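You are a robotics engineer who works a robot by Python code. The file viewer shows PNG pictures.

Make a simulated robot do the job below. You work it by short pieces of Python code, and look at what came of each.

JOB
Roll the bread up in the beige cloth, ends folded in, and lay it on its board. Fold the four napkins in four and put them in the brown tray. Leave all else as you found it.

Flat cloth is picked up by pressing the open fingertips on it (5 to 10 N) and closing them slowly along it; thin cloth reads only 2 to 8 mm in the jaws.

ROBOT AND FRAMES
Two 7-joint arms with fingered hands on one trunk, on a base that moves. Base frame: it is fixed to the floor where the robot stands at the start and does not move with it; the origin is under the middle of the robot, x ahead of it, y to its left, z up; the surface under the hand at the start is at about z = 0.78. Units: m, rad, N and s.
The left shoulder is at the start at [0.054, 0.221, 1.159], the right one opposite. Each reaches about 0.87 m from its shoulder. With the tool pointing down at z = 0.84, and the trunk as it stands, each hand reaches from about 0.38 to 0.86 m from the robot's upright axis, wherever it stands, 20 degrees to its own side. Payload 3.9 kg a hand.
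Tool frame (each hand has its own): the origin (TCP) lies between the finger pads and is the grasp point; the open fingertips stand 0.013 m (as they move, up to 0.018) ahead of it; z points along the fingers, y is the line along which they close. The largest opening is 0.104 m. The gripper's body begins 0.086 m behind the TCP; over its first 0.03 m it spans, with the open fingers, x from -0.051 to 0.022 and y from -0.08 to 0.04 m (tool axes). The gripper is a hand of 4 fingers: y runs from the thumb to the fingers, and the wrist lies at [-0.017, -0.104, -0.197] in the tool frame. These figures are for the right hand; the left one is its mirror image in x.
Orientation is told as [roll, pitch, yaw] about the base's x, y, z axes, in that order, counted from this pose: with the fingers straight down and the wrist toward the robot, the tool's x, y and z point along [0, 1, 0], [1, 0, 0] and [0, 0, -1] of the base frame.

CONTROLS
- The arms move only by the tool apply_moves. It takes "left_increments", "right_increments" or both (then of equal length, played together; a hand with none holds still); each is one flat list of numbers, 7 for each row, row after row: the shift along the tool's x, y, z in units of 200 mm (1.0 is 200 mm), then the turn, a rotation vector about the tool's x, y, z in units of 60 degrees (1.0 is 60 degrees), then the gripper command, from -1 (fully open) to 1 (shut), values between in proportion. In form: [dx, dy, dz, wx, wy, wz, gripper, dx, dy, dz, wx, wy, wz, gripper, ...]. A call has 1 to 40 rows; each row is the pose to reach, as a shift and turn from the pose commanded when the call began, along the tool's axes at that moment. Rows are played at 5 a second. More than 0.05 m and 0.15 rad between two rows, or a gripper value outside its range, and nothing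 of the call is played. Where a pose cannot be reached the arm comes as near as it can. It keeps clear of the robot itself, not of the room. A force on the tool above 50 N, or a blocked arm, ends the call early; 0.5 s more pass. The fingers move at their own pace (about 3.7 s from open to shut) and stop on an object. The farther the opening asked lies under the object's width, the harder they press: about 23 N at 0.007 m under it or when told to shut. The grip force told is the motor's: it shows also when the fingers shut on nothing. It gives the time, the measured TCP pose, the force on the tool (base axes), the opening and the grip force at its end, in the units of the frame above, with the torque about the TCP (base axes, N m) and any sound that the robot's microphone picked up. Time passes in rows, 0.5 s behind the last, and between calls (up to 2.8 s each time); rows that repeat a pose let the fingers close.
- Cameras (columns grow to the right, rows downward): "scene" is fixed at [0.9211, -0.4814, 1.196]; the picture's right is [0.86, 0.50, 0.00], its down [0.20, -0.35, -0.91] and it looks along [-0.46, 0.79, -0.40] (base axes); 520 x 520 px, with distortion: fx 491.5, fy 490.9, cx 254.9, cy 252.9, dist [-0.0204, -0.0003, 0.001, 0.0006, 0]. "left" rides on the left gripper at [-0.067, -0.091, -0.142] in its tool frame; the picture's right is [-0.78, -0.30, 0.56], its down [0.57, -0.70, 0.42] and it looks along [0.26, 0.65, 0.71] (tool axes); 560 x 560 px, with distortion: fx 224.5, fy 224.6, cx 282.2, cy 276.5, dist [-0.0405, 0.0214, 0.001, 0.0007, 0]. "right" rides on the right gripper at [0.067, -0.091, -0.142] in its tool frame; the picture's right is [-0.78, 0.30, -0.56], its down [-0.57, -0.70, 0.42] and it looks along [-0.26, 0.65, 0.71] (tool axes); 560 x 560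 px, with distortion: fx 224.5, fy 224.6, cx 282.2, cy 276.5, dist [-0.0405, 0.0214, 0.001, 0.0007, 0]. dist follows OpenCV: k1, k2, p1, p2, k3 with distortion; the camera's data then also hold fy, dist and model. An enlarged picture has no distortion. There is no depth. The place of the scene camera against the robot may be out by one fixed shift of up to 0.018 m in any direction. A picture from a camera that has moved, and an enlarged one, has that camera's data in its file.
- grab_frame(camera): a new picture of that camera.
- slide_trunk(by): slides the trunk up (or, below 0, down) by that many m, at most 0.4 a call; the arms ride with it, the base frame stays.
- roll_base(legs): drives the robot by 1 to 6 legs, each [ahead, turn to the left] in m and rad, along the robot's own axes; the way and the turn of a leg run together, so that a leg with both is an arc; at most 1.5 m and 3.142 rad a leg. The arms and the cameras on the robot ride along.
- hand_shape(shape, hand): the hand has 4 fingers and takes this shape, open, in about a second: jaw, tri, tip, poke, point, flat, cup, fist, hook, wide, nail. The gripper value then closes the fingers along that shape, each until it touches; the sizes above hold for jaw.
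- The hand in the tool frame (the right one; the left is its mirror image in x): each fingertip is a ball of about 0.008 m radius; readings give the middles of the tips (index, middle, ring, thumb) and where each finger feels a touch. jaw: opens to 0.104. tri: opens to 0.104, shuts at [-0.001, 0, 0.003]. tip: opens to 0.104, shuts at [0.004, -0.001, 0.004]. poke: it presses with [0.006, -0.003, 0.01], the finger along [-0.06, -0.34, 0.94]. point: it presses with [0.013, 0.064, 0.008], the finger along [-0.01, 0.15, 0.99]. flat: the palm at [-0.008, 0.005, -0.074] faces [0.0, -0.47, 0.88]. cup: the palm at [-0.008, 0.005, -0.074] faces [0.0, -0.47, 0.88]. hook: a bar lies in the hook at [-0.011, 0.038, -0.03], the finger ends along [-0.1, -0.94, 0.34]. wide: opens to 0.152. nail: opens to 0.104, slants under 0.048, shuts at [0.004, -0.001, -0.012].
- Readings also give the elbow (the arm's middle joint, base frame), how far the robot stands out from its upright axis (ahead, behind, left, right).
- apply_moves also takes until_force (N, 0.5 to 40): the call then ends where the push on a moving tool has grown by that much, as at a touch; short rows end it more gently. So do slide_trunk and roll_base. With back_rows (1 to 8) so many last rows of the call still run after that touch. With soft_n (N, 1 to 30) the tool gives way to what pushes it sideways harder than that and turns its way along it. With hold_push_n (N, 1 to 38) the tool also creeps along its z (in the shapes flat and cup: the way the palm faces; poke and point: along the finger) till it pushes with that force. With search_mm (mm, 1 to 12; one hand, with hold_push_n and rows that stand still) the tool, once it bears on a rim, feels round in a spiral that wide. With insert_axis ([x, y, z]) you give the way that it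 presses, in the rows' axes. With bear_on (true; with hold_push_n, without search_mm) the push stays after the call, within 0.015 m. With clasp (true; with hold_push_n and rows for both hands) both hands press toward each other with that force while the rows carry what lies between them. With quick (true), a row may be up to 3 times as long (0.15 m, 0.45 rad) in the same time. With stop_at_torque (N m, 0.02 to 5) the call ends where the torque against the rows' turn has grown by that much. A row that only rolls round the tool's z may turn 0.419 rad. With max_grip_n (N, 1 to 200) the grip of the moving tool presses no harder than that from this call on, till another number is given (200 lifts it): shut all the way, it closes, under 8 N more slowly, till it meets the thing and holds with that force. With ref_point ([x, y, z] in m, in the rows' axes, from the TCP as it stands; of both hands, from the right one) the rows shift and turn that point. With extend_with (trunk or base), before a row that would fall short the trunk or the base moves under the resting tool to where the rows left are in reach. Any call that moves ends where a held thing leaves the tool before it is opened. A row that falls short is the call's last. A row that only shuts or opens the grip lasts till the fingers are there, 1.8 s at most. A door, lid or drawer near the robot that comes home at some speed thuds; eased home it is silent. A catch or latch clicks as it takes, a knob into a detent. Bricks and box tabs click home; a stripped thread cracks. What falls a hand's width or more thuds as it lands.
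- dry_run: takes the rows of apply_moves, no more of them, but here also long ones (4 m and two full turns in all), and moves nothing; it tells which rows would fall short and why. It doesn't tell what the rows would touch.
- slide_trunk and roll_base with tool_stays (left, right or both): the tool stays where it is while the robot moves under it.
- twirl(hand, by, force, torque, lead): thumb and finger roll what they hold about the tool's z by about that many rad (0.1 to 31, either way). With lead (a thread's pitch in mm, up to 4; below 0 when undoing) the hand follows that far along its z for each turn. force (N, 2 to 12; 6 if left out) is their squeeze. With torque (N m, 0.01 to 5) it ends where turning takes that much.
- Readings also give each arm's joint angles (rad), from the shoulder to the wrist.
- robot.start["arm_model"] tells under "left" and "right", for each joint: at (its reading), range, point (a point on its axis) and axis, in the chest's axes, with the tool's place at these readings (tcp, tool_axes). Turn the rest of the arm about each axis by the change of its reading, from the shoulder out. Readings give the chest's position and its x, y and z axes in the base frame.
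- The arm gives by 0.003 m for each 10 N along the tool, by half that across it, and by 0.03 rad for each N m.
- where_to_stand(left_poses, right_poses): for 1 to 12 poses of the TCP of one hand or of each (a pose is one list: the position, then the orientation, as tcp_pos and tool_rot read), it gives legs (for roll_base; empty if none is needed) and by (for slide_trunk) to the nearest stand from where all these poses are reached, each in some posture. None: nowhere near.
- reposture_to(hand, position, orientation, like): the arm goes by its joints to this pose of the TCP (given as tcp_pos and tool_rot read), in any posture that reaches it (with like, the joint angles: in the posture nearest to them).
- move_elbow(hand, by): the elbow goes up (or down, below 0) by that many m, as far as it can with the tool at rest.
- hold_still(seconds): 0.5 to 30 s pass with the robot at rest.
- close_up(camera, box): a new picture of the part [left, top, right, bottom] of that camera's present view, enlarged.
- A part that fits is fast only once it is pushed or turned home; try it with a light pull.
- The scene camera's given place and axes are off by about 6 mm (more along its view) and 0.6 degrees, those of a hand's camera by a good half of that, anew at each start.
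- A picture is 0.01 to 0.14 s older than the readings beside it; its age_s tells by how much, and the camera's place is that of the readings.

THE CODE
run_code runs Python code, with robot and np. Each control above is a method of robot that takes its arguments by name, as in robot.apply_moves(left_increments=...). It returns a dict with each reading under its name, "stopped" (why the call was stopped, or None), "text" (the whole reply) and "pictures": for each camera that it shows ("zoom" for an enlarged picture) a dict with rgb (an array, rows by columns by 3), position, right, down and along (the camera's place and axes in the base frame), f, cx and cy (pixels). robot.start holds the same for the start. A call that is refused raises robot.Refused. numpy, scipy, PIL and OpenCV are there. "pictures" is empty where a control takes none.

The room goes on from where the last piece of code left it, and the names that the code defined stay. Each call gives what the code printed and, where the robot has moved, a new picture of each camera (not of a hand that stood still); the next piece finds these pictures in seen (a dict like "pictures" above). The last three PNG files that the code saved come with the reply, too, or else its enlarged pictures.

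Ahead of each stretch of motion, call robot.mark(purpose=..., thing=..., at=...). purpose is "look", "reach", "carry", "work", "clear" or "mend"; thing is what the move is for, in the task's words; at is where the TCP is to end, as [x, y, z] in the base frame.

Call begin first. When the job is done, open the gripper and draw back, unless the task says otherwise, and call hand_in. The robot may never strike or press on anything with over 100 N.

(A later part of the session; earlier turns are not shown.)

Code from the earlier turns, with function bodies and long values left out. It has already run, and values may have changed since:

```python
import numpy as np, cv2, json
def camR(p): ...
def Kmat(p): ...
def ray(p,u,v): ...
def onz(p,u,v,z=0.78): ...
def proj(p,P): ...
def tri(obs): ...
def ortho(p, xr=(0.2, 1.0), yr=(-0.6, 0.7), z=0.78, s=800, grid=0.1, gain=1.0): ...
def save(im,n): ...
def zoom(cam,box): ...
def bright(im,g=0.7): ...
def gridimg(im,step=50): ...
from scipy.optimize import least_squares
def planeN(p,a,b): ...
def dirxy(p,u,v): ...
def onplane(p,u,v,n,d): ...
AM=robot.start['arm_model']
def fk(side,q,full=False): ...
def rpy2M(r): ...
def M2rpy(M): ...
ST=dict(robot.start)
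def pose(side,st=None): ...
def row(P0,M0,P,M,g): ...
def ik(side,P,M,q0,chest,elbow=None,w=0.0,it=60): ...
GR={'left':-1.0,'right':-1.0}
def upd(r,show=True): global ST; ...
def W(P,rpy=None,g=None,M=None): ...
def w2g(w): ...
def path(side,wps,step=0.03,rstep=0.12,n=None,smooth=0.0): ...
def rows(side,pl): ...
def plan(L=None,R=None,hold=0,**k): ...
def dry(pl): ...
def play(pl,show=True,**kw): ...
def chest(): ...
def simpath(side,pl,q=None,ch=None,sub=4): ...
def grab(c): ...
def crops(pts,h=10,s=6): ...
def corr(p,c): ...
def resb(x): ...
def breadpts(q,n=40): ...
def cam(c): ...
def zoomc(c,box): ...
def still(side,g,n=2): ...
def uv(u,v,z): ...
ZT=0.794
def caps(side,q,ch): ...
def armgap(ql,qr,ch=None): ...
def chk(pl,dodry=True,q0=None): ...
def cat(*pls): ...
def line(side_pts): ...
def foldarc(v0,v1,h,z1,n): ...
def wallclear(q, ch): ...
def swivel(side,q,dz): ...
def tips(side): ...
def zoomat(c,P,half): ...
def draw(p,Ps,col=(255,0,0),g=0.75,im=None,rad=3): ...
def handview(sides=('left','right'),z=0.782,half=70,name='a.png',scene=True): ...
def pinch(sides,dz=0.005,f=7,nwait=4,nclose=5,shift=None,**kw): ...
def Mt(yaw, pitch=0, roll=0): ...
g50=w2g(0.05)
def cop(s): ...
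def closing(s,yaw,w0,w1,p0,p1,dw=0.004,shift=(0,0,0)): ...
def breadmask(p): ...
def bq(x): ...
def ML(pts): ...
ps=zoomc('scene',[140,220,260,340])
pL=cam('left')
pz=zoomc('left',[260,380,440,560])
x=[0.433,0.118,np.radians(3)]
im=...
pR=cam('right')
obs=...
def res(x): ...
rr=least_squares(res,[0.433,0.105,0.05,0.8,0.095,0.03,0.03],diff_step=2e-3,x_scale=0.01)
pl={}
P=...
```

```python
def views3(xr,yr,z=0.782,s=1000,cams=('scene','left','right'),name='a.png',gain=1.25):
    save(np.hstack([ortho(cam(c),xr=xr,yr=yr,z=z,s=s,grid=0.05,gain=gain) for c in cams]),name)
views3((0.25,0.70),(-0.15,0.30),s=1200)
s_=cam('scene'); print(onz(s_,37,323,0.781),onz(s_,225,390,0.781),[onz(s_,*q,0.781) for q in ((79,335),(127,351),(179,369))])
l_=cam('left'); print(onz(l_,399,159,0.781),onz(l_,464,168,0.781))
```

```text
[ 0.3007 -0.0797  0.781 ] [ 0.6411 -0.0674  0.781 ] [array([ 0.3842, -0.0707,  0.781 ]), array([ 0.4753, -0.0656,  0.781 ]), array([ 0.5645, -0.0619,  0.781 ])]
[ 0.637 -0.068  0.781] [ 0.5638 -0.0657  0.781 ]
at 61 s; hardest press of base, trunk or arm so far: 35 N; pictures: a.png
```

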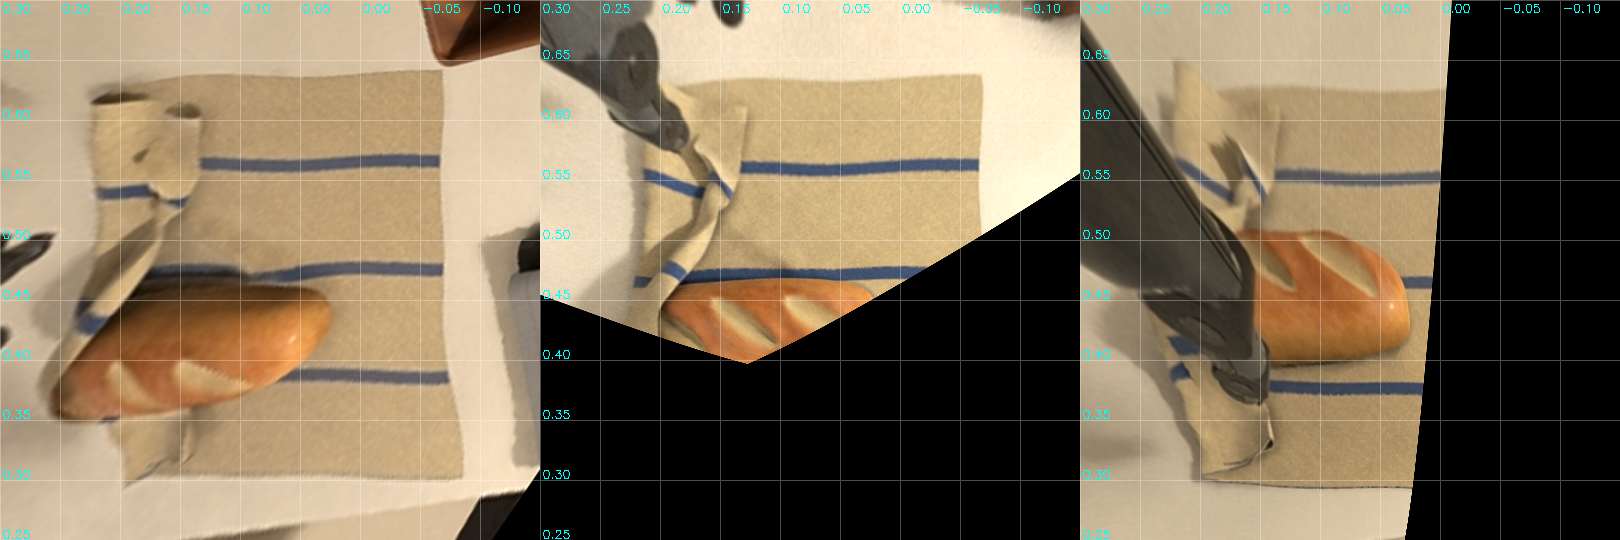

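```python
def chk(pl,dodry=True,q0=None,quiet=False):
    Q={}; ok=True; msg=[]
    n=len(list(pl.values())[0])
    for s in('left','right'):
        if s not in pl: Q[s]=[np.array(ST[s+'_joint angles'])]*n; continue
        o=simpath(s,pl[s],sub=2,q=None if q0 is None else q0.get(s)); lo,hi=np.array(AM[s]['range']).T
        qs=np.array([x[0] for x in o]); Q[s]=qs; mar=np.minimum(qs-lo,hi-qs).min(0); err=max(x[1] for x in o)
        wc=np.min([wallclear(x[0],chest()) for x in o],0) if s=='left' else np.array([1,1])
        msg.append('  %s err %.4f margin %s elbow %s q %s %s'%(s,err,mar.round(2),o[-1][2][3].round(3),qs[-1].round(2),'wall,sill %s'%wc if s=='left' else ''))
        if wc[0]<0.012 or wc[1]<0.02: ok=False
    g=[armgap(a,b) for a,b in zip(Q['left'],Q['right'])]; k=int(np.argmin([x[0] for x in g])); msg.append('  gap %s row %d of %d'%(g[k],k+1,n))
    if g[k][0]<min(0.02,g[0][0]-0.002): ok=False
    if dodry and n<=40:
        d=dry(pl); msg.append('  dry: '+d); ok=ok and d.startswith('every')
    if not quiet or not ok: print('\n'.join(msg))
    Q['ok']=ok; Q['gaps']=[x[0] for x in g]
    return Q
def go(pl,**kw):
    Q=chk(pl,quiet=True)
    if not Q['ok']: raise RuntimeError('check failed; not moved')
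    return play(pl,**kw)
for yl2,yr2 in ((-4,10),(-12,20),(-20,30)):
    pl=plan(L=[W([0.58,0.03,0.885],M=Mt(yl2,-1,5)),W([0.592,-0.05,0.85],M=Mt(yl2,-0.5)),W([0.592,-0.054,0.802])],
        R=[W([0.325,0.0,0.89],M=Mt(45,-10)),W([0.343,-0.062,0.85],M=Mt(yr2,-1)),W([0.343,-0.065,0.802])],step=0.025,smooth=2)
    f={'left':[(np.array([0.572-0.012*t,v,ZT+z]),Mt(yl2,-2,-12*t),1) for v,z,t in foldarc(-0.054,0.09,0.075,0.02,12)],
       'right':[(np.array([0.358-0.005*t,v,ZT+z]),Mt(yr2,-2,-0*t),1) for v,z,t in foldarc(-0.065,0.085,0.075,0.02,12)]}
    print(yl2,yr2); Q=chk(cat(pl,f)); print(Q['gaps'])
```

```text
-4 10
  left err 0.0000 margin [1.22 0.26 1.91 0.71 2.5  0.68 2.21] elbow [0.117 0.24  0.974] q [ 0.06  0.1  -0.4   1.7   0.04 -1.01  0.45] wall,sill [0.185 0.13 ]
  right err 0.0725 margin [1.54 0.76 0.77 0.11 0.02 0.55 0.44] elbow [ 0.354 -0.245  1.155] q [ 1.16  0.36 -1.68  1.88 -2.77  1.41 -1.31] 
  gap (-0.014, 2, 8) row 24 of 25
  dry: right hand would fall short: row 8, 9, 10, 11, 12, 13, 14, 15, 16, 17, 18, 19, 20, 21, 22 (row 8: joint 5, 7 at its end (1 is at the shoulder); short by 0.012 m and 0.122 rad; another posture of the arm reaches the last pose; with extend_with the robot looks for a place from which the rows are in reach)
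left fingertips at the last pose, as now bent (base frame): [[0.592, 0.078, 0.813], [0.594, 0.098, 0.809], [0.595, 0.12, 0.808], [0.527, 0.092, 0.809]]
right fingertips at the last pose, as now bent (base frame): [[0.384, 0.101, 0.811], [0.388, 0.081, 0.811], [0.391, 0.06, 0.815], [0.32, 0.08, 0.81]]
[0.014, 0.017, 0.021, 0.026, 0.031, 0.038, 0.044, 0.049, 0.055, 0.046, 0.032, 0.034, 0.038, 0.027, 0.022, 0.018, 0.014, 0.01, 0.005, 0.0, -0.005, -0.01, -0.013, -0.014, -0.012]
-12 20
  left err 0.0000 margin [1.24 0.3  1.92 0.7  2.61 0.72 2.37] elbow [0.125 0.251 0.976] q [ 0.09  0.14 -0.39  1.7   0.19 -1.02  0.28] wall,sill [0.184 0.13 ]
  right err 0.0843 margin [1.56 0.86 0.97 0.12 0.02 0.62 0.45] elbow [ 0.337 -0.28   1.133] q [ 1.03  0.46 -1.59  1.93 -2.84  1.31 -1.56] 
  gap (0.015, 2, 5) row 1 of 23
  dry: right hand would fall short: row 8, 9, 10, 11, 12, 13, 14 (row 8: joint 5 at its end (1 is at the shoulder); short by 0.015 m and 0.105 rad; another posture of the arm reaches the last pose; with extend_with the robot looks for a place from which the rows are in reach)
left fingertips at the last pose, as now bent (base frame): [[0.59, 0.073, 0.813], [0.594, 0.093, 0.809], [0.599, 0.114, 0.808], [0.527, 0.097, 0.809]]
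right fingertips at the last pose, as now bent (base frame): [[0.381, 0.106, 0.811], [0.388, 0.087, 0.811], [0.395, 0.067, 0.815], [0.321, 0.074, 0.81]]
[0.015, 0.02, 0.025, 0.031, 0.038, 0.046, 0.054, 0.063, 0.063, 0.063, 0.064, 0.056, 0.055, 0.053, 0.049, 0.045, 0.04, 0.035, 0.029, 0.024, 0.02, 0.019, 0.02]
-20 30
  left err 0.0000 margin [1.28 0.33 1.92 0.7  2.51 0.74 2.54] elbow [0.136 0.262 0.98 ] q [ 0.12  0.18 -0.37  1.69  0.35 -1.04  0.12] wall,sill [0.176 0.121]
  right err 0.0327 margin [1.55 0.94 1.07 0.13 0.02 0.74 0.44] elbow [ 0.315 -0.311  1.113] q [ 0.91  0.54 -1.49  1.96 -2.84  1.18 -1.83] 
  gap (0.017, 2, 5) row 1 of 23
  dry: every row is in reach
[0.017, 0.022, 0.029, 0.036, 0.044, 0.05, 0.059, 0.068, 0.076, 0.079, 0.085, 0.052, 0.05, 0.05, 0.051, 0.051, 0.052, 0.054, 0.058, 0.058, 0.054, 0.052, 0.052]
at 61 s; hardest press of base, trunk or arm so far: 35 N; pictures: scene
```

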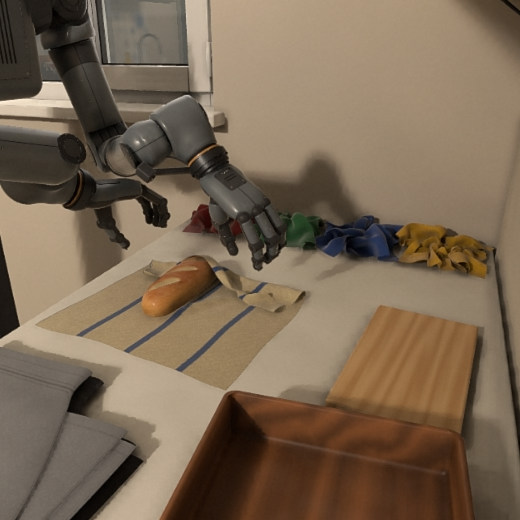

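```python
qR=np.array(ST['right_joint angles'])
for dz,yl2,yr2 in ((0.06,-15,22),(0.1,-15,22),(0.14,-15,22)):
    q=swivel('right',qR,dz); print(dz,q,fk('right',q,True)[2][3]+chest(),armgap(np.array(ST['left_joint angles']),q))
    pl=plan(L=[W([0.58,0.03,0.885],M=Mt(yl2,-1,5)),W([0.592,-0.05,0.85],M=Mt(yl2,-0.5)),W([0.592,-0.054,0.802])],
        R=[W([0.335,0.0,0.88],M=Mt(45,-8)),W([0.343,-0.062,0.85],M=Mt(yr2,-1)),W([0.343,-0.065,0.802])],step=0.025,smooth=2)
    f={'left':[(np.array([0.572-0.012*t,v,ZT+z]),Mt(yl2-5*t,-2),1) for v,z,t in foldarc(-0.054,0.09,0.075,0.02,12)],
       'right':[(np.array([0.358-0.005*t,v,ZT+z]),Mt(yr2+10*t,-2),1) for v,z,t in foldarc(-0.065,0.085,0.075,0.02,12)]}
    Q=chk(cat(pl,f),False,q0={'right':q}); print(Q['gaps'])
```

```text
0.06 [ 1.0311  0.7489 -1.5667  2.0191 -2.8423  0.2911 -2.3119] [ 0.3224 -0.3562  1.1654] (0.012, 2, 5)
  left err 0.0000 margin [1.28 0.31 1.91 0.7  2.65 0.72 2.44] elbow [0.134 0.26  0.979] q [ 0.12  0.18 -0.48  1.7   0.08 -1.04  0.22] wall,sill [0.178 0.123]
  right err 0.0757 margin [1.79 0.95 1.04 0.16 0.02 0.75 0.71] elbow [ 0.315 -0.314  1.115] q [ 0.91  0.55 -1.49  1.96 -2.84  1.14 -1.87] 
  gap (0.017, 2, 5) row 1 of 23
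[0.017, 0.024, 0.031, 0.038, 0.044, 0.051, 0.059, 0.068, 0.07, 0.072, 0.073, 0.066, 0.059, 0.053, 0.049, 0.049, 0.049, 0.048, 0.047, 0.043, 0.041, 0.041, 0.042]
0.1 [ 1.0311  0.7489 -1.5667  2.0191 -2.8423  0.2911 -2.3118] [ 0.3224 -0.3562  1.1654] (0.012, 2, 5)
  left err 0.0000 margin [1.28 0.31 1.91 0.7  2.65 0.72 2.44] elbow [0.134 0.26  0.979] q [ 0.12  0.18 -0.48  1.7   0.08 -1.04  0.22] wall,sill [0.178 0.123]
  right err 0.0757 margin [1.79 0.95 1.04 0.16 0.02 0.75 0.71] elbow [ 0.315 -0.314  1.115] q [ 0.91  0.55 -1.49  1.96 -2.84  1.14 -1.87] 
  gap (0.017, 2, 5) row 1 of 23
[0.017, 0.024, 0.031, 0.038, 0.044, 0.051, 0.059, 0.068, 0.07, 0.072, 0.073, 0.066, 0.059, 0.053, 0.049, 0.049, 0.049, 0.048, 0.047, 0.043, 0.041, 0.041, 0.042]
0.14 [ 1.0311  0.7489 -1.5667  2.0191 -2.8423  0.2911 -2.3118] [ 0.3224 -0.3562  1.1654] (0.012, 2, 5)
  left err 0.0000 margin [1.28 0.31 1.91 0.7  2.65 0.72 2.44] elbow [0.134 0.26  0.979] q [ 0.12  0.18 -0.48  1.7   0.08 -1.04  0.22] wall,sill [0.178 0.123]
  right err 0.0757 margin [1.79 0.95 1.04 0.16 0.02 0.75 0.71] elbow [ 0.315 -0.314  1.115] q [ 0.91  0.55 -1.49  1.96 -2.84  1.14 -1.87] 
  gap (0.017, 2, 5) row 1 of 23
[0.017, 0.024, 0.031, 0.038, 0.044, 0.051, 0.059, 0.068, 0.07, 0.072, 0.073, 0.066, 0.059, 0.053, 0.049, 0.049, 0.049, 0.048, 0.047, 0.043, 0.041, 0.041, 0.042]
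at 61 s; hardest press of base, trunk or arm so far: 35 N; pictures: none, as the robot has not moved
```

```python
qL=np.array(ST['left_joint angles'])
def evalpath(q0,q1,show=False):
    zmin=9;gmin=9;dev=0; p0=fk('right',q0)[0]; p1=fk('right',q1)[0]; xmin=9
    for t in np.linspace(0,1,17):
        q=q0+(q1-q0)*t; C,rad=caps('right',q,chest()); zmin=min(zmin,(C[21:,2]-rad[21:]).min()); g=armgap(qL,q)[0]; gmin=min(gmin,g); xmin=min(xmin,(C[21:,0]-rad[21:]).min())
        p,m=fk('right',q); d=p-p0; e=(p1-p0)/np.linalg.norm(p1-p0); dev=max(dev,np.linalg.norm(d-np.clip(d@e,0,np.linalg.norm(p1-p0))*e))
        if show and int(t*16)%2==0: print('    ',(p+chest()).round(3),np.degrees(M2rpy(m)).round(),g)
    return round(zmin,3),round(gmin,3),round(dev,3),round(xmin,3)
for Pm,Mm in (([0.40,-0.08,0.95],Mt(50,-35)),([0.42,-0.10,0.97],Mt(45,-40)),([0.38,-0.05,0.93],Mt(55,-30))):
    o=simpath('right',path('right',[W(Pm,M=Mm)],step=0.02)); q0=o[-1][0]; print('mid',Pm,q0.round(2),max(x[1] for x in o),o[-1][2][3])
    for Pt,Mq in (([0.40,-0.10,0.93],Mt(25,-25)),([0.36,-0.08,0.90],Mt(15,-5)),([0.42,-0.12,0.96],Mt(30,-40))):
        qt,e,p_=ik('right',Pt,Mq,[0.3,0.5,-0.9,2,0,-1,0.8],chest(),elbow=[0.15,-0.42,1.05],it=100); print('   to',Pt,qt.round(2),round(e,4),evalpath(q0,qt))
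```

```text
mid [0.4, -0.08, 0.95] [ 0.1   1.4  -0.65  2.32 -2.84  0.06 -2.39] 1.962139221470227e-06 [ 0.1104 -0.504   1.1957]
   to [0.4, -0.1, 0.93] [-0.1   1.16 -0.94  2.39 -0.61 -0.69  1.37] 0.0 (np.float64(0.915), 0.058, np.float64(0.16), np.float64(0.188))
   to [0.36, -0.08, 0.9] [ 0.12  0.98 -1.16  2.47 -0.23 -1.24  1.21] 0.0 (np.float64(0.891), 0.053, np.float64(0.227), np.float64(0.187))
   to [0.42, -0.12, 0.96] [-0.27  1.2  -0.63  2.23 -1.33 -0.34  2.1 ] 0.0 (np.float64(0.931), 0.069, np.float64(0.096), np.float64(0.199))
mid [0.42, -0.1, 0.97] [-0.12  1.34 -0.42  2.31 -2.83  0.02 -2.42] 4.1224286043033264e-05 [ 0.0765 -0.5024  1.1801]
   to [0.4, -0.1, 0.93] [-0.1   1.16 -0.94  2.39 -0.61 -0.69  1.37] 0.0 (np.float64(0.915), 0.07, np.float64(0.152), np.float64(0.19))
   to [0.36, -0.08, 0.9] [ 0.12  0.98 -1.16  2.47 -0.23 -1.24  1.21] 0.0 (np.float64(0.891), 0.067, np.float64(0.216), np.float64(0.192))
   to [0.42, -0.12, 0.96] [-0.27  1.2  -0.63  2.23 -1.33 -0.34  2.1 ] 0.0 (np.float64(0.932), 0.086, np.float64(0.088), np.float64(0.199))
mid [0.38, -0.05, 0.93] [ 0.38  1.37 -0.95  2.32 -2.8   0.15 -2.41] 2.3059031237225367e-06 [ 0.1529 -0.4963  1.1981]
   to [0.4, -0.1, 0.93] [-0.1   1.16 -0.94  2.39 -0.61 -0.69  1.37] 0.0 (np.float64(0.914), 0.049, np.float64(0.169), np.float64(0.187))
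   to [0.36, -0.08, 0.9] [ 0.12  0.98 -1.16  2.47 -0.23 -1.24  1.21] 0.0 (np.float64(0.891), 0.043, np.float64(0.238), np.float64(0.184))
   to [0.42, -0.12, 0.96] [-0.27  1.2  -0.63  2.23 -1.33 -0.34  2.1 ] 0.0 (np.float64(0.914), 0.05, np.float64(0.104), np.float64(0.2))
at 61 s; hardest press of base, trunk or arm so far: 35 N; pictures: none, as the robot has not moved
```

```python
robot.mark(purpose='reach',thing='beige cloth, right end',at=[0.345,-0.065,ZT])
pl=plan(R=[W([0.345,0.06,0.89],M=Mt(70,-27)),W([0.40,-0.08,0.95],M=Mt(52,-33))],step=0.035,smooth=2)
r=go(pl)
q0=np.array(ST['right_joint angles'])
Pt,Mq=[0.39,-0.095,0.92],Mt(20,-22)
qt,e,p_=ik('right',Pt,Mq,[0.,1.0,-0.9,2.3,-0.6,-0.7,1.3],chest(),elbow=[0.12,-0.45,1.08],it=150); print(qt,e,p_[3],evalpath(q0,qt,True))
```

```text
right err 0.0000 margin [1.39 1.12 1.13 0.2  0.1  1.75 0.43] elbow [ 0.129 -0.505  1.214] q [ 0.24  1.45 -0.78  2.31 -2.76  0.05 -2.41] 
  gap (0.015, 8, 5) row 3 of 7
  dry: every row is in reach
Traceback (most recent call last):
  File "code53", line 4, in <module>
    r=go(pl)
  File "code50", line 21, in go
    if not Q['ok']: raise RuntimeError('check failed; not moved')
                    ^^^^^^^^^^^^^^^^^^^^^^^^^^^^^^^^^^^^^^^^^^^^^
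RuntimeError: check failed; not moved
at 61 s; hardest press of base, trunk or arm so far: 35 N; pictures: scene
```

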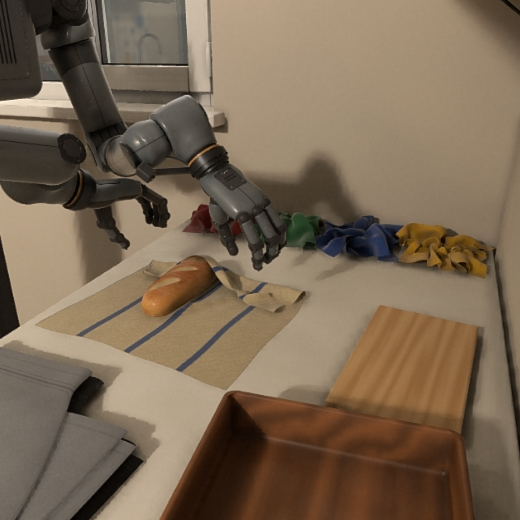

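```python
pl=plan(R=[W([0.322,0.02,0.89],M=Mt(68,-24)),W([0.40,-0.08,0.95],M=Mt(52,-33))],step=0.035,smooth=2)
r=go(pl)
q0=np.array(ST['right_joint angles'])
Pt,Mq=[0.39,-0.095,0.92],Mt(20,-22)
qt,e,p_=ik('right',Pt,Mq,[0.,1.0,-0.9,2.3,-0.6,-0.7,1.3],chest(),elbow=[0.12,-0.45,1.08],it=150); print(qt,e,p_[3],evalpath(q0,qt,True))
```

```text
t 63.2 stopped None chest [-0.0002, -0.0002, 1.2612]
  l [0.5557, 0.1258, 0.8769] [ 14.   -2.  -15.9] F [-0.3, 0.2, -0.1] w 0.0492 g 0.0 el [0.136, 0.2681, 0.981] q [0.131, 0.215, -0.531, 1.847, -0.169, -1.258, 0.283]
  r [0.3999, -0.0801, 0.9501] [  0.  -33.   52.4] F [0.3, -0.3, -0.1] w 0.0498 g 0.2 el [0.13, -0.5042, 1.215] q [0.262, 1.449, -0.803, 2.292, -2.686, 0.03, -2.484]
  rows 8 wall s 2
     [ 0.399 -0.079  0.95 ] [  0. -33.  52.] 0.085
     [ 0.355 -0.028  0.994] [ 51. -21.  18.] 0.06
     [ 0.346 -0.005  1.054] [87.  9.  4.] 0.054
     [ 0.369 -0.013  1.099] [126.  41.  14.] 0.06
     [ 0.405 -0.041  1.109] [-166.   52.   59.] 0.059
     [ 0.432 -0.073  1.081] [-112.   29.   86.] 0.06
     [ 0.438 -0.094  1.028] [-79.  -2.  83.] 0.063
     [ 0.422 -0.101  0.97 ] [-42. -24.  58.] 0.075
     [ 0.39  -0.095  0.92 ] [  0. -22.  20.] 0.102
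[ 0.0058  1.1369 -1.0851  2.3983 -0.6009 -0.872   1.4184] 1.9504987567820986e-16 [ 0.085  -0.4746  1.116 ] (np.float64(0.906), 0.054, np.float64(0.168), np.float64(0.186))
at 63 s; hardest press of base, trunk or arm so far: 35 N; pictures: scene, right
```

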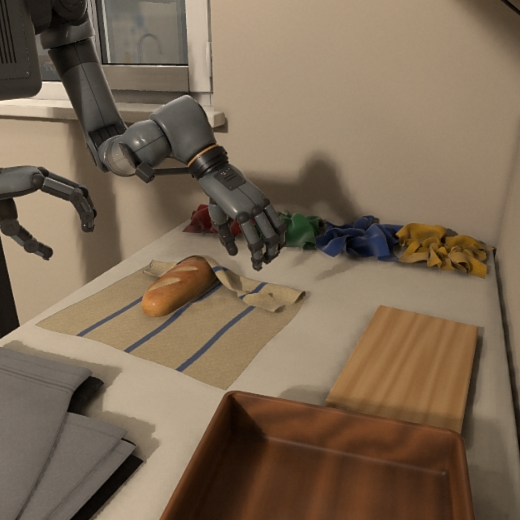

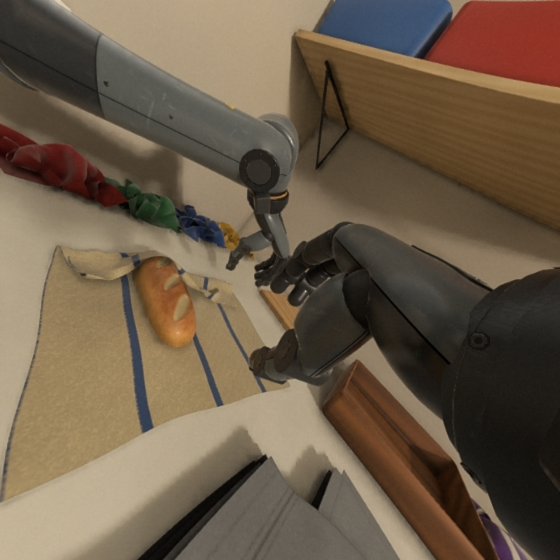

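```python
Rsh=cam('right')
r=upd(robot.reposture_to(hand='right',position=Pt,orientation=[float(x) for x in M2rpy(Mq)],like=[float(x) for x in qt]))
print(r['text'][-400:])
```

```text
t 67.8 stopped None chest [0.0002, -0.0001, 1.2606]
  l [0.5559, 0.1261, 0.8769] [ 14.   -2.  -15.8] F [-0.2, -0.1, 0.3] w 0.0492 g 0.1 el [0.136, 0.2681, 0.981] q [0.133, 0.215, -0.529, 1.848, -0.169, -1.262, 0.281]
  r [0.3901, -0.095, 0.9194] [  0.2 -22.   19.9] F [0.1, -0.1, 0.3] w 0.0498 g 0.1 el [0.074, -0.4699, 1.107] q [-0.045, 1.107, -1.038, 2.398, -0.592, -0.855, 1.37]
0.045, 1.107, -1.038, 2.398, -0.592, -0.855, 1.37]
right_elbow: [0.074, -0.4699, 1.107]
trunk travel left (down, up): [-0.713, 0.227]
robot x, y, heading: [0.0023, 0.0004, 0.002]
stands out: [0.62, 0.24, 0.34, 0.54]
chest position: [0.0002, -0.0001, 1.2606]
chest axes: [[1.0, -0.0011, -0.0001], [0.0011, 1.0, 0.0], [0.0001, 0.0, 1.0]]
hardest press of base, trunk or arm so far: 35 N
stops so far: 1
at 68 s; hardest press of base, trunk or arm so far: 35 N; pictures: scene, right
```

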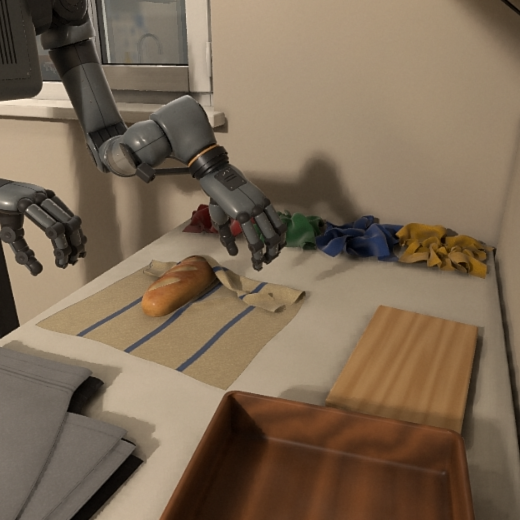

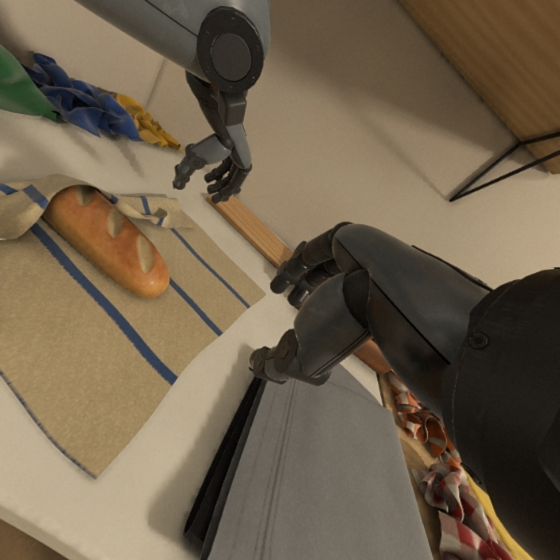

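```python
def caps(side,q,ch):
    p,m,pts,ax=fk(side,q,True); p=p+ch; pts=pts+ch; sx=1 if side=='right' else -1
    T=lambda x,y,z:p+m@[sx*x,y,z]
    fe=pts[4]+ax[4]*((pts[5]-pts[4])@ax[4])
    segs=[(pts[1],pts[3],0.06),(pts[3],pts[4],0.06),(pts[4],fe,0.042),(pts[5],pts[6],0.045),(pts[6],T(-0.013,-0.02,-0.09),0.038),(T(-0.013,-0.02,-0.09),T(-0.013,0.025,-0.06),0.035),(T(-0.012,0.025,-0.04),T(-0.012,0.015,-0.02),0.03),(T(0,-0.03,-0.06),T(0,-0.015,-0.005),0.013),(T(0.067,-0.091,-0.142),T(0.067,-0.1,-0.155),0.022),(fe,pts[5],0.045)]
    C=np.vstack([np.linspace(a,b,7) for a,b,r in segs]); Rr=np.repeat([r for a,b,r in segs],7); return C,Rr
# overlay check
ims=[]
for c in('scene','right'):
    p=cam(c); im=bright(p['rgb']).copy()
    C,Rr=caps('left',np.array(ST['left_joint angles']),chest())
    for X,r_ in zip(C[::2],Rr[::2]):
        u,v=proj(p,X); d=(X-p['position'])@p['along']
        if d>0.05 and abs(u)<2000: cv2.circle(im,(int(u),int(v)),int(p['f']*r_/d),(0,255,0),1)
    ims.append(im[:520])
save(np.hstack(ims),'a.png')
for yl2,yr2,rl in ((-8,10,0),(-15,15,0),(-22,15,0)):
    pl=plan(L=[W([0.58,0.03,0.885],M=Mt(yl2,-1,5)),W([0.592,-0.05,0.85],M=Mt(yl2,-0.5)),W([0.592,-0.054,0.802])],
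        R=[W([0.345,-0.066,0.85],M=Mt(yr2,-1)),W([0.343,-0.065,0.802])],step=0.025,smooth=2)
    f={'left':[(np.array([0.572-0.012*t,v,ZT+z]),Mt(yl2-20*t,-2),1) for v,z,t in foldarc(-0.054,0.09,0.075,0.02,12)],
       'right':[(np.array([0.358-0.005*t,v,ZT+z]),Mt(yr2+30*t,-2),1) for v,z,t in foldarc(-0.065,0.085,0.075,0.02,12)]}
    print(yl2,yr2); Q=chk(cat(pl,f)); print(Q['gaps'])
```

```text
-8 10
  left err 0.0000 margin [1.3  0.28 1.91 0.71 2.57 0.7  2.29] elbow [0.142 0.275 0.983] q [ 0.15  0.24 -0.48  1.7   0.24 -1.04  0.07] wall,sill [0.164 0.109]
  right err 0.0000 margin [1.13 0.91 1.18 0.12 2.32 0.71 1.67] elbow [ 0.185 -0.334  1.016] q [ 0.36  0.51 -1.38  1.99 -0.1  -1.08  0.94] 
  gap (0.027, 2, 4) row 12 of 22
  dry: every row is in reach
[0.092, 0.079, 0.074, 0.075, 0.071, 0.057, 0.043, 0.038, 0.036, 0.036, 0.028, 0.027, 0.027, 0.027, 0.027, 0.027, 0.028, 0.03, 0.032, 0.036, 0.04, 0.045]
-15 15
  left err 0.0000 margin [1.32 0.31 1.91 0.7  2.49 0.72 2.44] elbow [0.15  0.285 0.987] q [ 0.17  0.27 -0.47  1.7   0.37 -1.04 -0.07] wall,sill [0.155 0.1  ]
  right err 0.0000 margin [1.13 0.95 1.17 0.11 2.33 0.77 1.67] elbow [ 0.196 -0.341  1.024] q [ 0.4   0.55 -1.4   2.01 -0.03 -1.02  0.87] 
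  gap (0.039, 2, 4) row 11 of 22
  dry: every row is in reach
[0.094, 0.082, 0.076, 0.076, 0.077, 0.075, 0.065, 0.059, 0.056, 0.056, 0.039, 0.04, 0.04, 0.04, 0.04, 0.04, 0.041, 0.043, 0.045, 0.045, 0.045, 0.044]
-22 15
  left err 0.0000 margin [1.32 0.34 1.92 0.7  2.36 0.74 2.59] elbow [0.159 0.293 0.992] q [ 0.2   0.3  -0.47  1.69  0.5  -1.05 -0.21] wall,sill [0.147 0.092]
  right err 0.0000 margin [1.13 0.95 1.17 0.11 2.33 0.77 1.67] elbow [ 0.196 -0.341  1.024] q [ 0.4   0.55 -1.4   2.01 -0.03 -1.02  0.87] 
  gap (0.045, 8, 5) row 18 of 22
  dry: every row is in reach
[0.097, 0.086, 0.081, 0.08, 0.079, 0.08, 0.077, 0.071, 0.067, 0.066, 0.05, 0.049, 0.048, 0.047, 0.047, 0.046, 0.046, 0.045, 0.045, 0.045, 0.045, 0.046]
at 68 s; hardest press of base, trunk or arm so far: 35 N; pictures: scene, a.png
```

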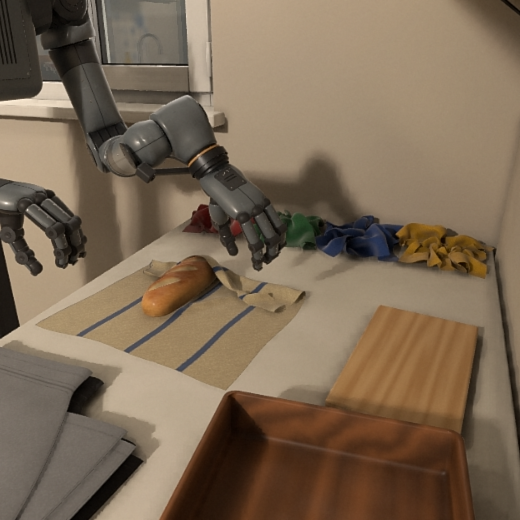

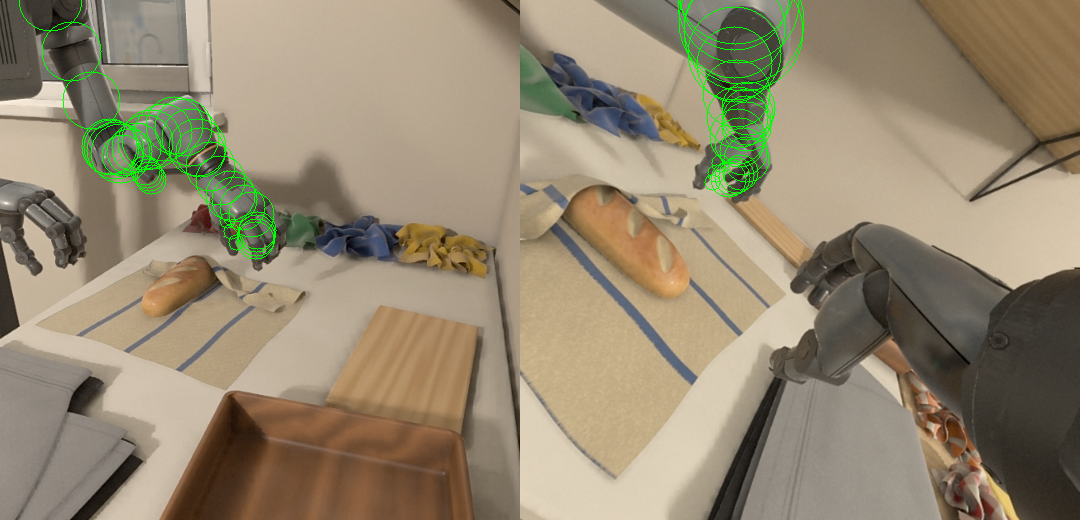

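```python
yl2,yr2=-12,12
pl=plan(L=[W([0.58,0.03,0.885],M=Mt(yl2,-1,5)),W([0.591,-0.052,0.85],M=Mt(yl2,-0.5)),W([0.591,-0.056,0.801])],
        R=[W([0.347,-0.066,0.85],M=Mt(yr2,-1)),W([0.345,-0.063,0.801],M=Mt(yr2,-0.8))],step=0.025,smooth=2)
r=go(pl); handview()
```

```text
t 70.3 stopped None chest [0.0004, -0.0002, 1.2609]
  l [0.5908, -0.056, 0.8003] [  0.1  -0.4 -12.2] F [0.0, -0.1, -0.1] w 0.0492 g 0.0 el [0.256, 0.2359, 1.0319] q [0.6, 0.199, -1.028, 1.3, 0.073, -1.033, 0.998]
  r [0.345, -0.0631, 0.8011] [-0.1 -0.9 12.3] F [-0.2, 0.2, 0.0] w 0.0498 g 0.0 el [0.0939, -0.4109, 1.04] q [0.051, 0.801, -1.227, 2.169, -0.34, -1.152, 1.262]
  rows 10 wall s 3
at 70 s; hardest press of base, trunk or arm so far: 35 N; pictures: scene, right, left, a.png
```

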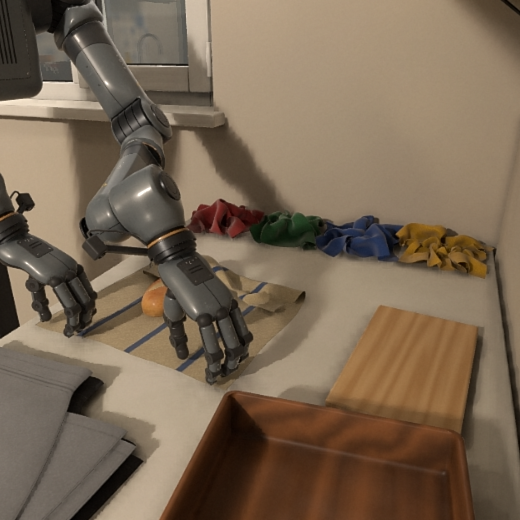

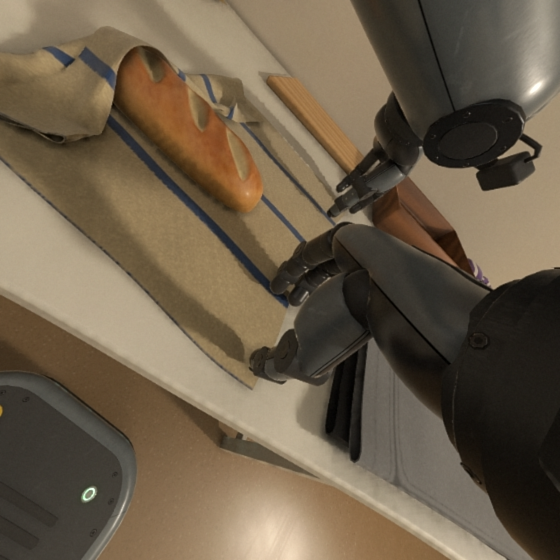

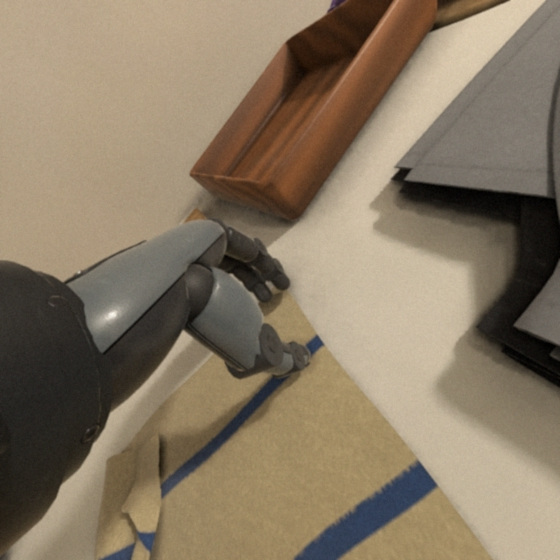

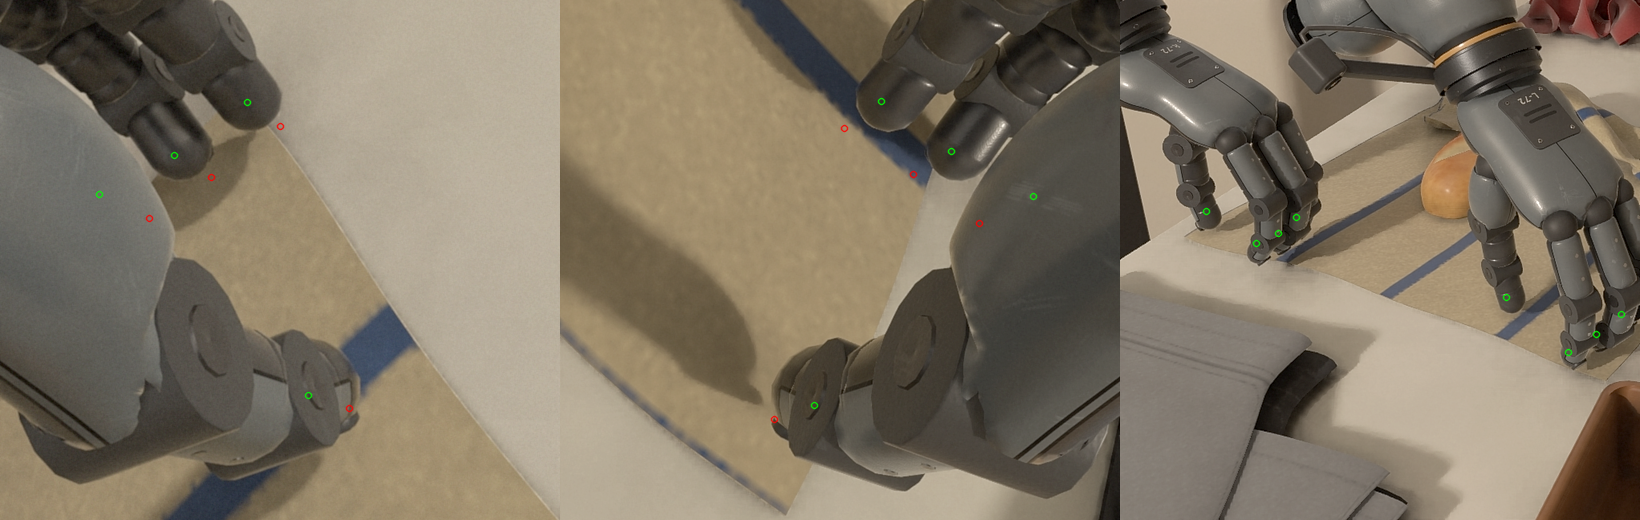

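```python
def yawof(s): 
    M=pose(s)[1]; return np.degrees(np.arctan2(M[1,1],M[0,1]))
def pinch(spec,f=8,grip=12,show=True):
    # spec[side]=dict(off=(dx,dy), glide=+1 (toward fingers) / -1 (toward thumb), z=, p=(p0,p1,p2))
    pl={}
    for s,d in spec.items():
        P,M=pose(s); y=d.get('yaw',yawof(s)); P=P+np.r_[d.get('off',(0,0)),0]; P[2]=d.get('z',0.7955)
        w0=(1-GR[s])*0.052; p0,p1,p2=d.get('p',(-0.6,-1.4,-2.3)); fw=np.array([np.cos(np.radians(y)),np.sin(np.radians(y)),0]); ro=d.get('roll',0)
        n=d.get('n',12); rows_=[(P,Mt(y,p0,ro),GR[s])]*5
        for k in range(1,n+1):
            w=w0*(1-k/n); pit=np.interp(w,[0,0.026,max(w0,0.03)],[p2,p1,p0])
            rows_.append((P+fw*d.get('glide',0)*min(w0-w+0.003,w0-0.008)/2,Mt(y,pit,ro),w2g(w)))
        pl[s]=rows_+[rows_[-1]]*2
    r=play(pl,hold_push_n=f,max_grip_n=grip,show=show)
    for s in spec: print(s,'cop',cop(s)[0],ST[s+'_fingertips'])
    return r
robot.mark(purpose='work',thing='beige cloth, right end',at=[0.56,0.09,0.81])
r=pinch({'left':dict(off=(0,0.004),glide=-0.8,p=(-0.4,-1.1,-2.1)),'right':dict(off=(0,0.001),glide=0.7,p=(-0.8,-1.5,-2.4))})
handview()
```

```text
t 74.6 stopped None chest [-0.0015, 0.0, 1.2608]
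  l [0.5756, -0.049, 0.7909] [ -0.1  -2.8 -12.4] F [1.4, 0.3, 8.4] w 0.0114 g 12.4 el [0.2389, 0.249, 1.0209] q [0.531, 0.229, -1.04, 1.354, -0.014, -0.998, 1.037]
  r [0.3597, -0.0581, 0.7935] [ 0.1 -2.6 12.1] F [-0.2, -0.1, 9.6] w 0.0094 g 12.0 el [0.098, -0.4039, 1.035] q [0.063, 0.768, -1.215, 2.108, -0.36, -1.11, 1.274]
  rows 19 wall s 34
left cop [-0.007   0.0087] [[-0.0072, 0.0096, 0.0025], [0.0114, 0.0106, 0.0018], [0.0295, 0.0089, -0.0001], [-0.0011, -0.0055, 0.0007]]
right cop [0.0027 0.0024] [[0.0086, 0.0085, 0.0024], [-0.0108, 0.011, 0.0025], [-0.0304, 0.0086, -0.0001], [0.0003, -0.0061, 0.0003]]
at 75 s; hardest press of base, trunk or arm so far: 35 N; pictures: scene, right, left, a.png
```

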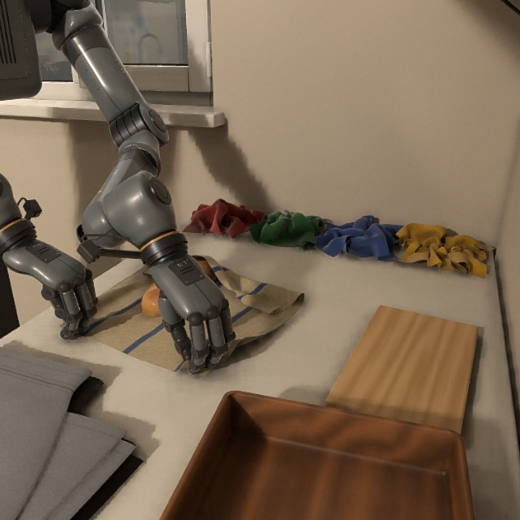

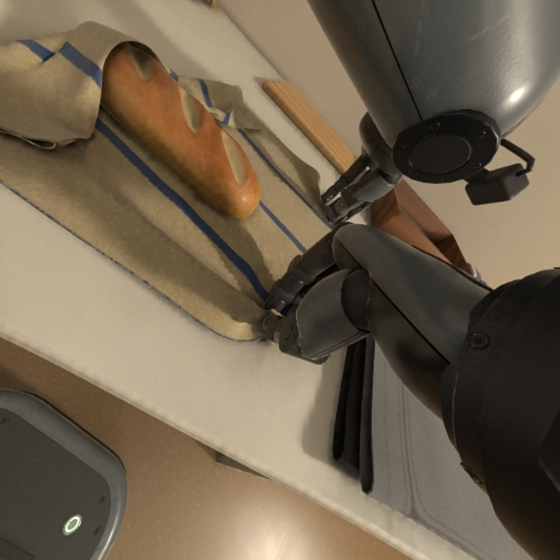

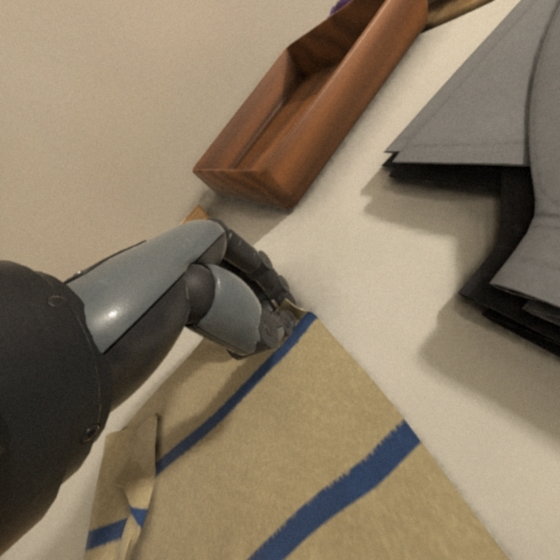

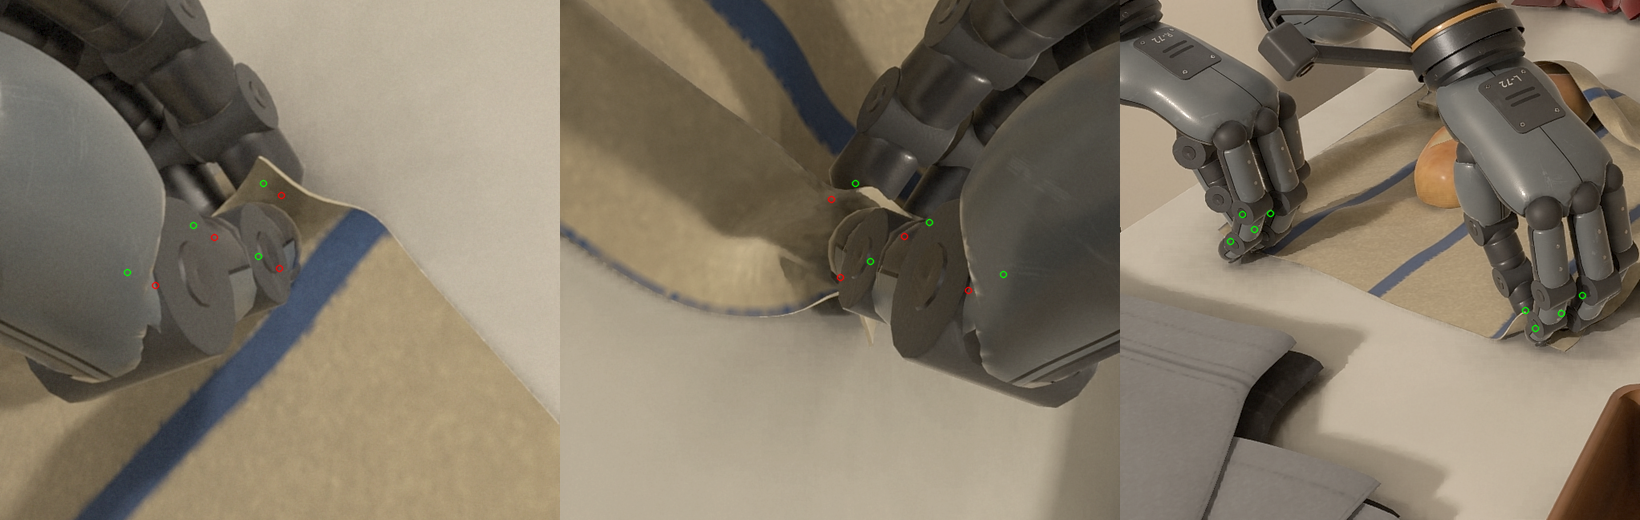

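```python
pl={'left':path('left',[W([0.576,-0.045,0.82],M=Mt(-12,-2)),W([0.576,-0.015,0.86],M=Mt(-14,-2,-4)),W([0.575,0.03,0.874],M=Mt(-16,-2,-9)),W([0.572,0.07,0.862],M=Mt(-18,-2,-14)),W([0.566,0.094,0.84],M=Mt(-20,-2,-17)),W([0.555,0.102,0.814],M=Mt(-20,-2,-20))],n=15,smooth=1),
    'right':path('right',[W([0.359,-0.054,0.82],M=Mt(13,-2)),W([0.356,-0.022,0.86],M=Mt(17,-2)),W([0.353,0.023,0.874],M=Mt(22,-2)),W([0.351,0.063,0.862],M=Mt(28,-2)),W([0.35,0.086,0.842],M=Mt(33,-2)),W([0.352,0.093,0.82],M=Mt(36,-2))],n=15,smooth=1)}
chk(pl)
r=go(pl,max_grip_n=25)
handview(half=120)
```

```text
left err 0.0000 margin [1.46 0.65 1.54 0.72 2.13 0.91 1.99] elbow [0.179 0.39  1.048] q [ 0.31  0.71 -0.76  1.73  0.73 -0.71  0.52] wall,sill [0.054 0.001]
  right err 0.0000 margin [1.23 0.86 1.19 0.25 2.53 0.66 1.76] elbow [ 0.178 -0.32   1.008] q [ 0.34  0.46 -1.37  1.98 -0.14 -1.15  0.98] 
  gap (0.028, 9, 5) row 1 of 15
  dry: every row is in reach
  left err 0.0000 margin [1.46 0.65 1.54 0.72 2.13 0.91 1.99] elbow [0.179 0.39  1.048] q [ 0.31  0.71 -0.76  1.73  0.73 -0.71  0.52] wall,sill [0.054 0.001]
  right err 0.0000 margin [1.23 0.86 1.19 0.25 2.53 0.66 1.76] elbow [ 0.178 -0.32   1.008] q [ 0.34  0.46 -1.37  1.98 -0.14 -1.15  0.98] 
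  gap (0.028, 9, 5) row 1 of 15
  dry: every row is in reach
Traceback (most recent call last):
  File "code59", line 5, in <module>
    r=go(pl,max_grip_n=25)
  File "code50", line 21, in go
    if not Q['ok']: raise RuntimeError('check failed; not moved')
                    ^^^^^^^^^^^^^^^^^^^^^^^^^^^^^^^^^^^^^^^^^^^^^
RuntimeError: check failed; not moved
at 75 s; hardest press of base, trunk or arm so far: 35 N; pictures: scene
```

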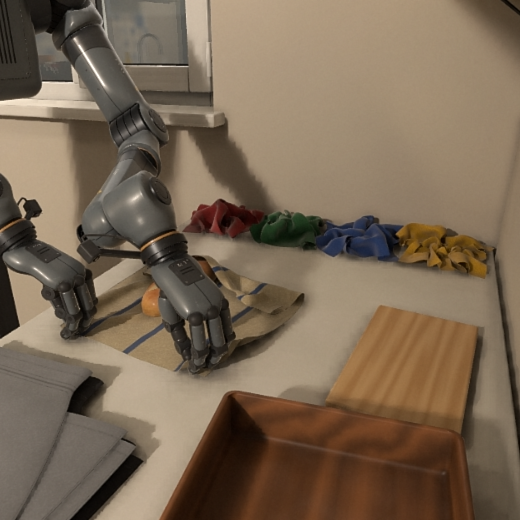

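```python
pl['left']=path('left',[W([0.576,-0.045,0.82],M=Mt(-12,-2)),W([0.576,-0.015,0.86],M=Mt(-14,-2,-1)),W([0.575,0.03,0.874],M=Mt(-16,-2,-2)),W([0.572,0.07,0.862],M=Mt(-18,-2,-4)),W([0.566,0.094,0.84],M=Mt(-20,-2,-5)),W([0.555,0.102,0.814],M=Mt(-20,-2,-6))],n=15,smooth=1)
chk(pl)
r=go(pl,max_grip_n=25)
handview(half=120)
```

```text
left err 0.0000 margin [1.47 0.65 1.54 0.72 2.48 0.87 1.99] elbow [0.182 0.379 1.041] q [ 0.32  0.67 -0.83  1.76  0.37 -0.84  0.67] wall,sill [0.065 0.011]
  right err 0.0000 margin [1.23 0.86 1.19 0.25 2.53 0.66 1.76] elbow [ 0.178 -0.32   1.008] q [ 0.34  0.46 -1.37  1.98 -0.14 -1.15  0.98] 
  gap (0.028, 9, 5) row 1 of 15
  dry: every row is in reach
  left err 0.0000 margin [1.47 0.65 1.54 0.72 2.48 0.87 1.99] elbow [0.182 0.379 1.041] q [ 0.32  0.67 -0.83  1.76  0.37 -0.84  0.67] wall,sill [0.065 0.011]
  right err 0.0000 margin [1.23 0.86 1.19 0.25 2.53 0.66 1.76] elbow [ 0.178 -0.32   1.008] q [ 0.34  0.46 -1.37  1.98 -0.14 -1.15  0.98] 
  gap (0.028, 9, 5) row 1 of 15
  dry: every row is in reach
Traceback (most recent call last):
  File "code60", line 4, in <module>
    r=go(pl,max_grip_n=25)
  File "code50", line 21, in go
    if not Q['ok']: raise RuntimeError('check failed; not moved')
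                    ^^^^^^^^^^^^^^^^^^^^^^^^^^^^^^^^^^^^^^^^^^^^^
RuntimeError: check failed; not moved
at 75 s; hardest press of base, trunk or arm so far: 35 N; pictures: scene
```

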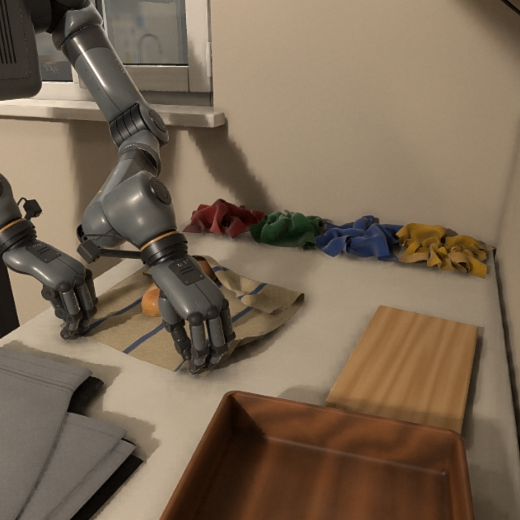

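```python
h1={s:pl[s][:7] for s in pl}; h2={s:pl[s][7:] for s in pl}
r=go(h1,max_grip_n=25)
r=upd(robot.slide_trunk(by=0.075,tool_stays='both'))
Q=chk(h2)
```

```text
t 76.6 stopped None chest [0.0005, -0.0004, 1.26]
  l [0.5746, 0.0121, 0.8633] [ -1.3  -1.4 -14.9] F [0.0, -0.1, -0.4] w 0.0046 g 22.8 el [0.2341, 0.3119, 1.0331] q [0.496, 0.445, -0.913, 1.705, 0.187, -1.141, 0.859]
  r [0.3547, 0.0005, 0.8631] [-0.2 -1.9 19.5] F [0.2, -0.2, -0.1] w 0.0034 g 23.3 el [0.136, -0.374, 1.0201] q [0.19, 0.653, -1.257, 2.25, -0.232, -1.33, 1.101]
  rows 7 wall s 17
t 78.5 stopped None chest [0.0003, 0.0002, 1.3348]
  l [0.5743, 0.0123, 0.862] [ -1.3  -1.3 -15. ] F [-0.1, 0.1, -0.2] w 0.004 g 23.1 el [0.2229, 0.298, 1.096] q [0.457, 0.389, -0.974, 1.497, 0.101, -0.948, 0.899]
  r [0.3548, 0.0008, 0.8623] [-0.2 -1.8 19.5] F [0.3, -0.1, 0.0] w 0.0034 g 22.7 el [0.1238, -0.37, 1.0891] q [0.155, 0.634, -1.302, 2.028, -0.323, -1.134, 1.192]
  left err 0.0000 margin [1.49 0.84 1.61 0.91 2.56 1.07 2.13] elbow [0.186 0.362 1.105] q [ 0.33  0.61 -0.94  1.53  0.29 -0.65  0.72] wall,sill [0.083 0.051]
  right err 0.0000 margin [1.33 0.83 1.15 0.48 2.55 0.85 1.84] elbow [ 0.168 -0.311  1.074] q [ 0.3   0.42 -1.42  1.75 -0.24 -0.95  1.06] 
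  gap (0.038, 9, 5) row 8 of 8
  dry: every row is in reach
at 79 s; hardest press of base, trunk or arm so far: 35 N; pictures: scene, right, left
```

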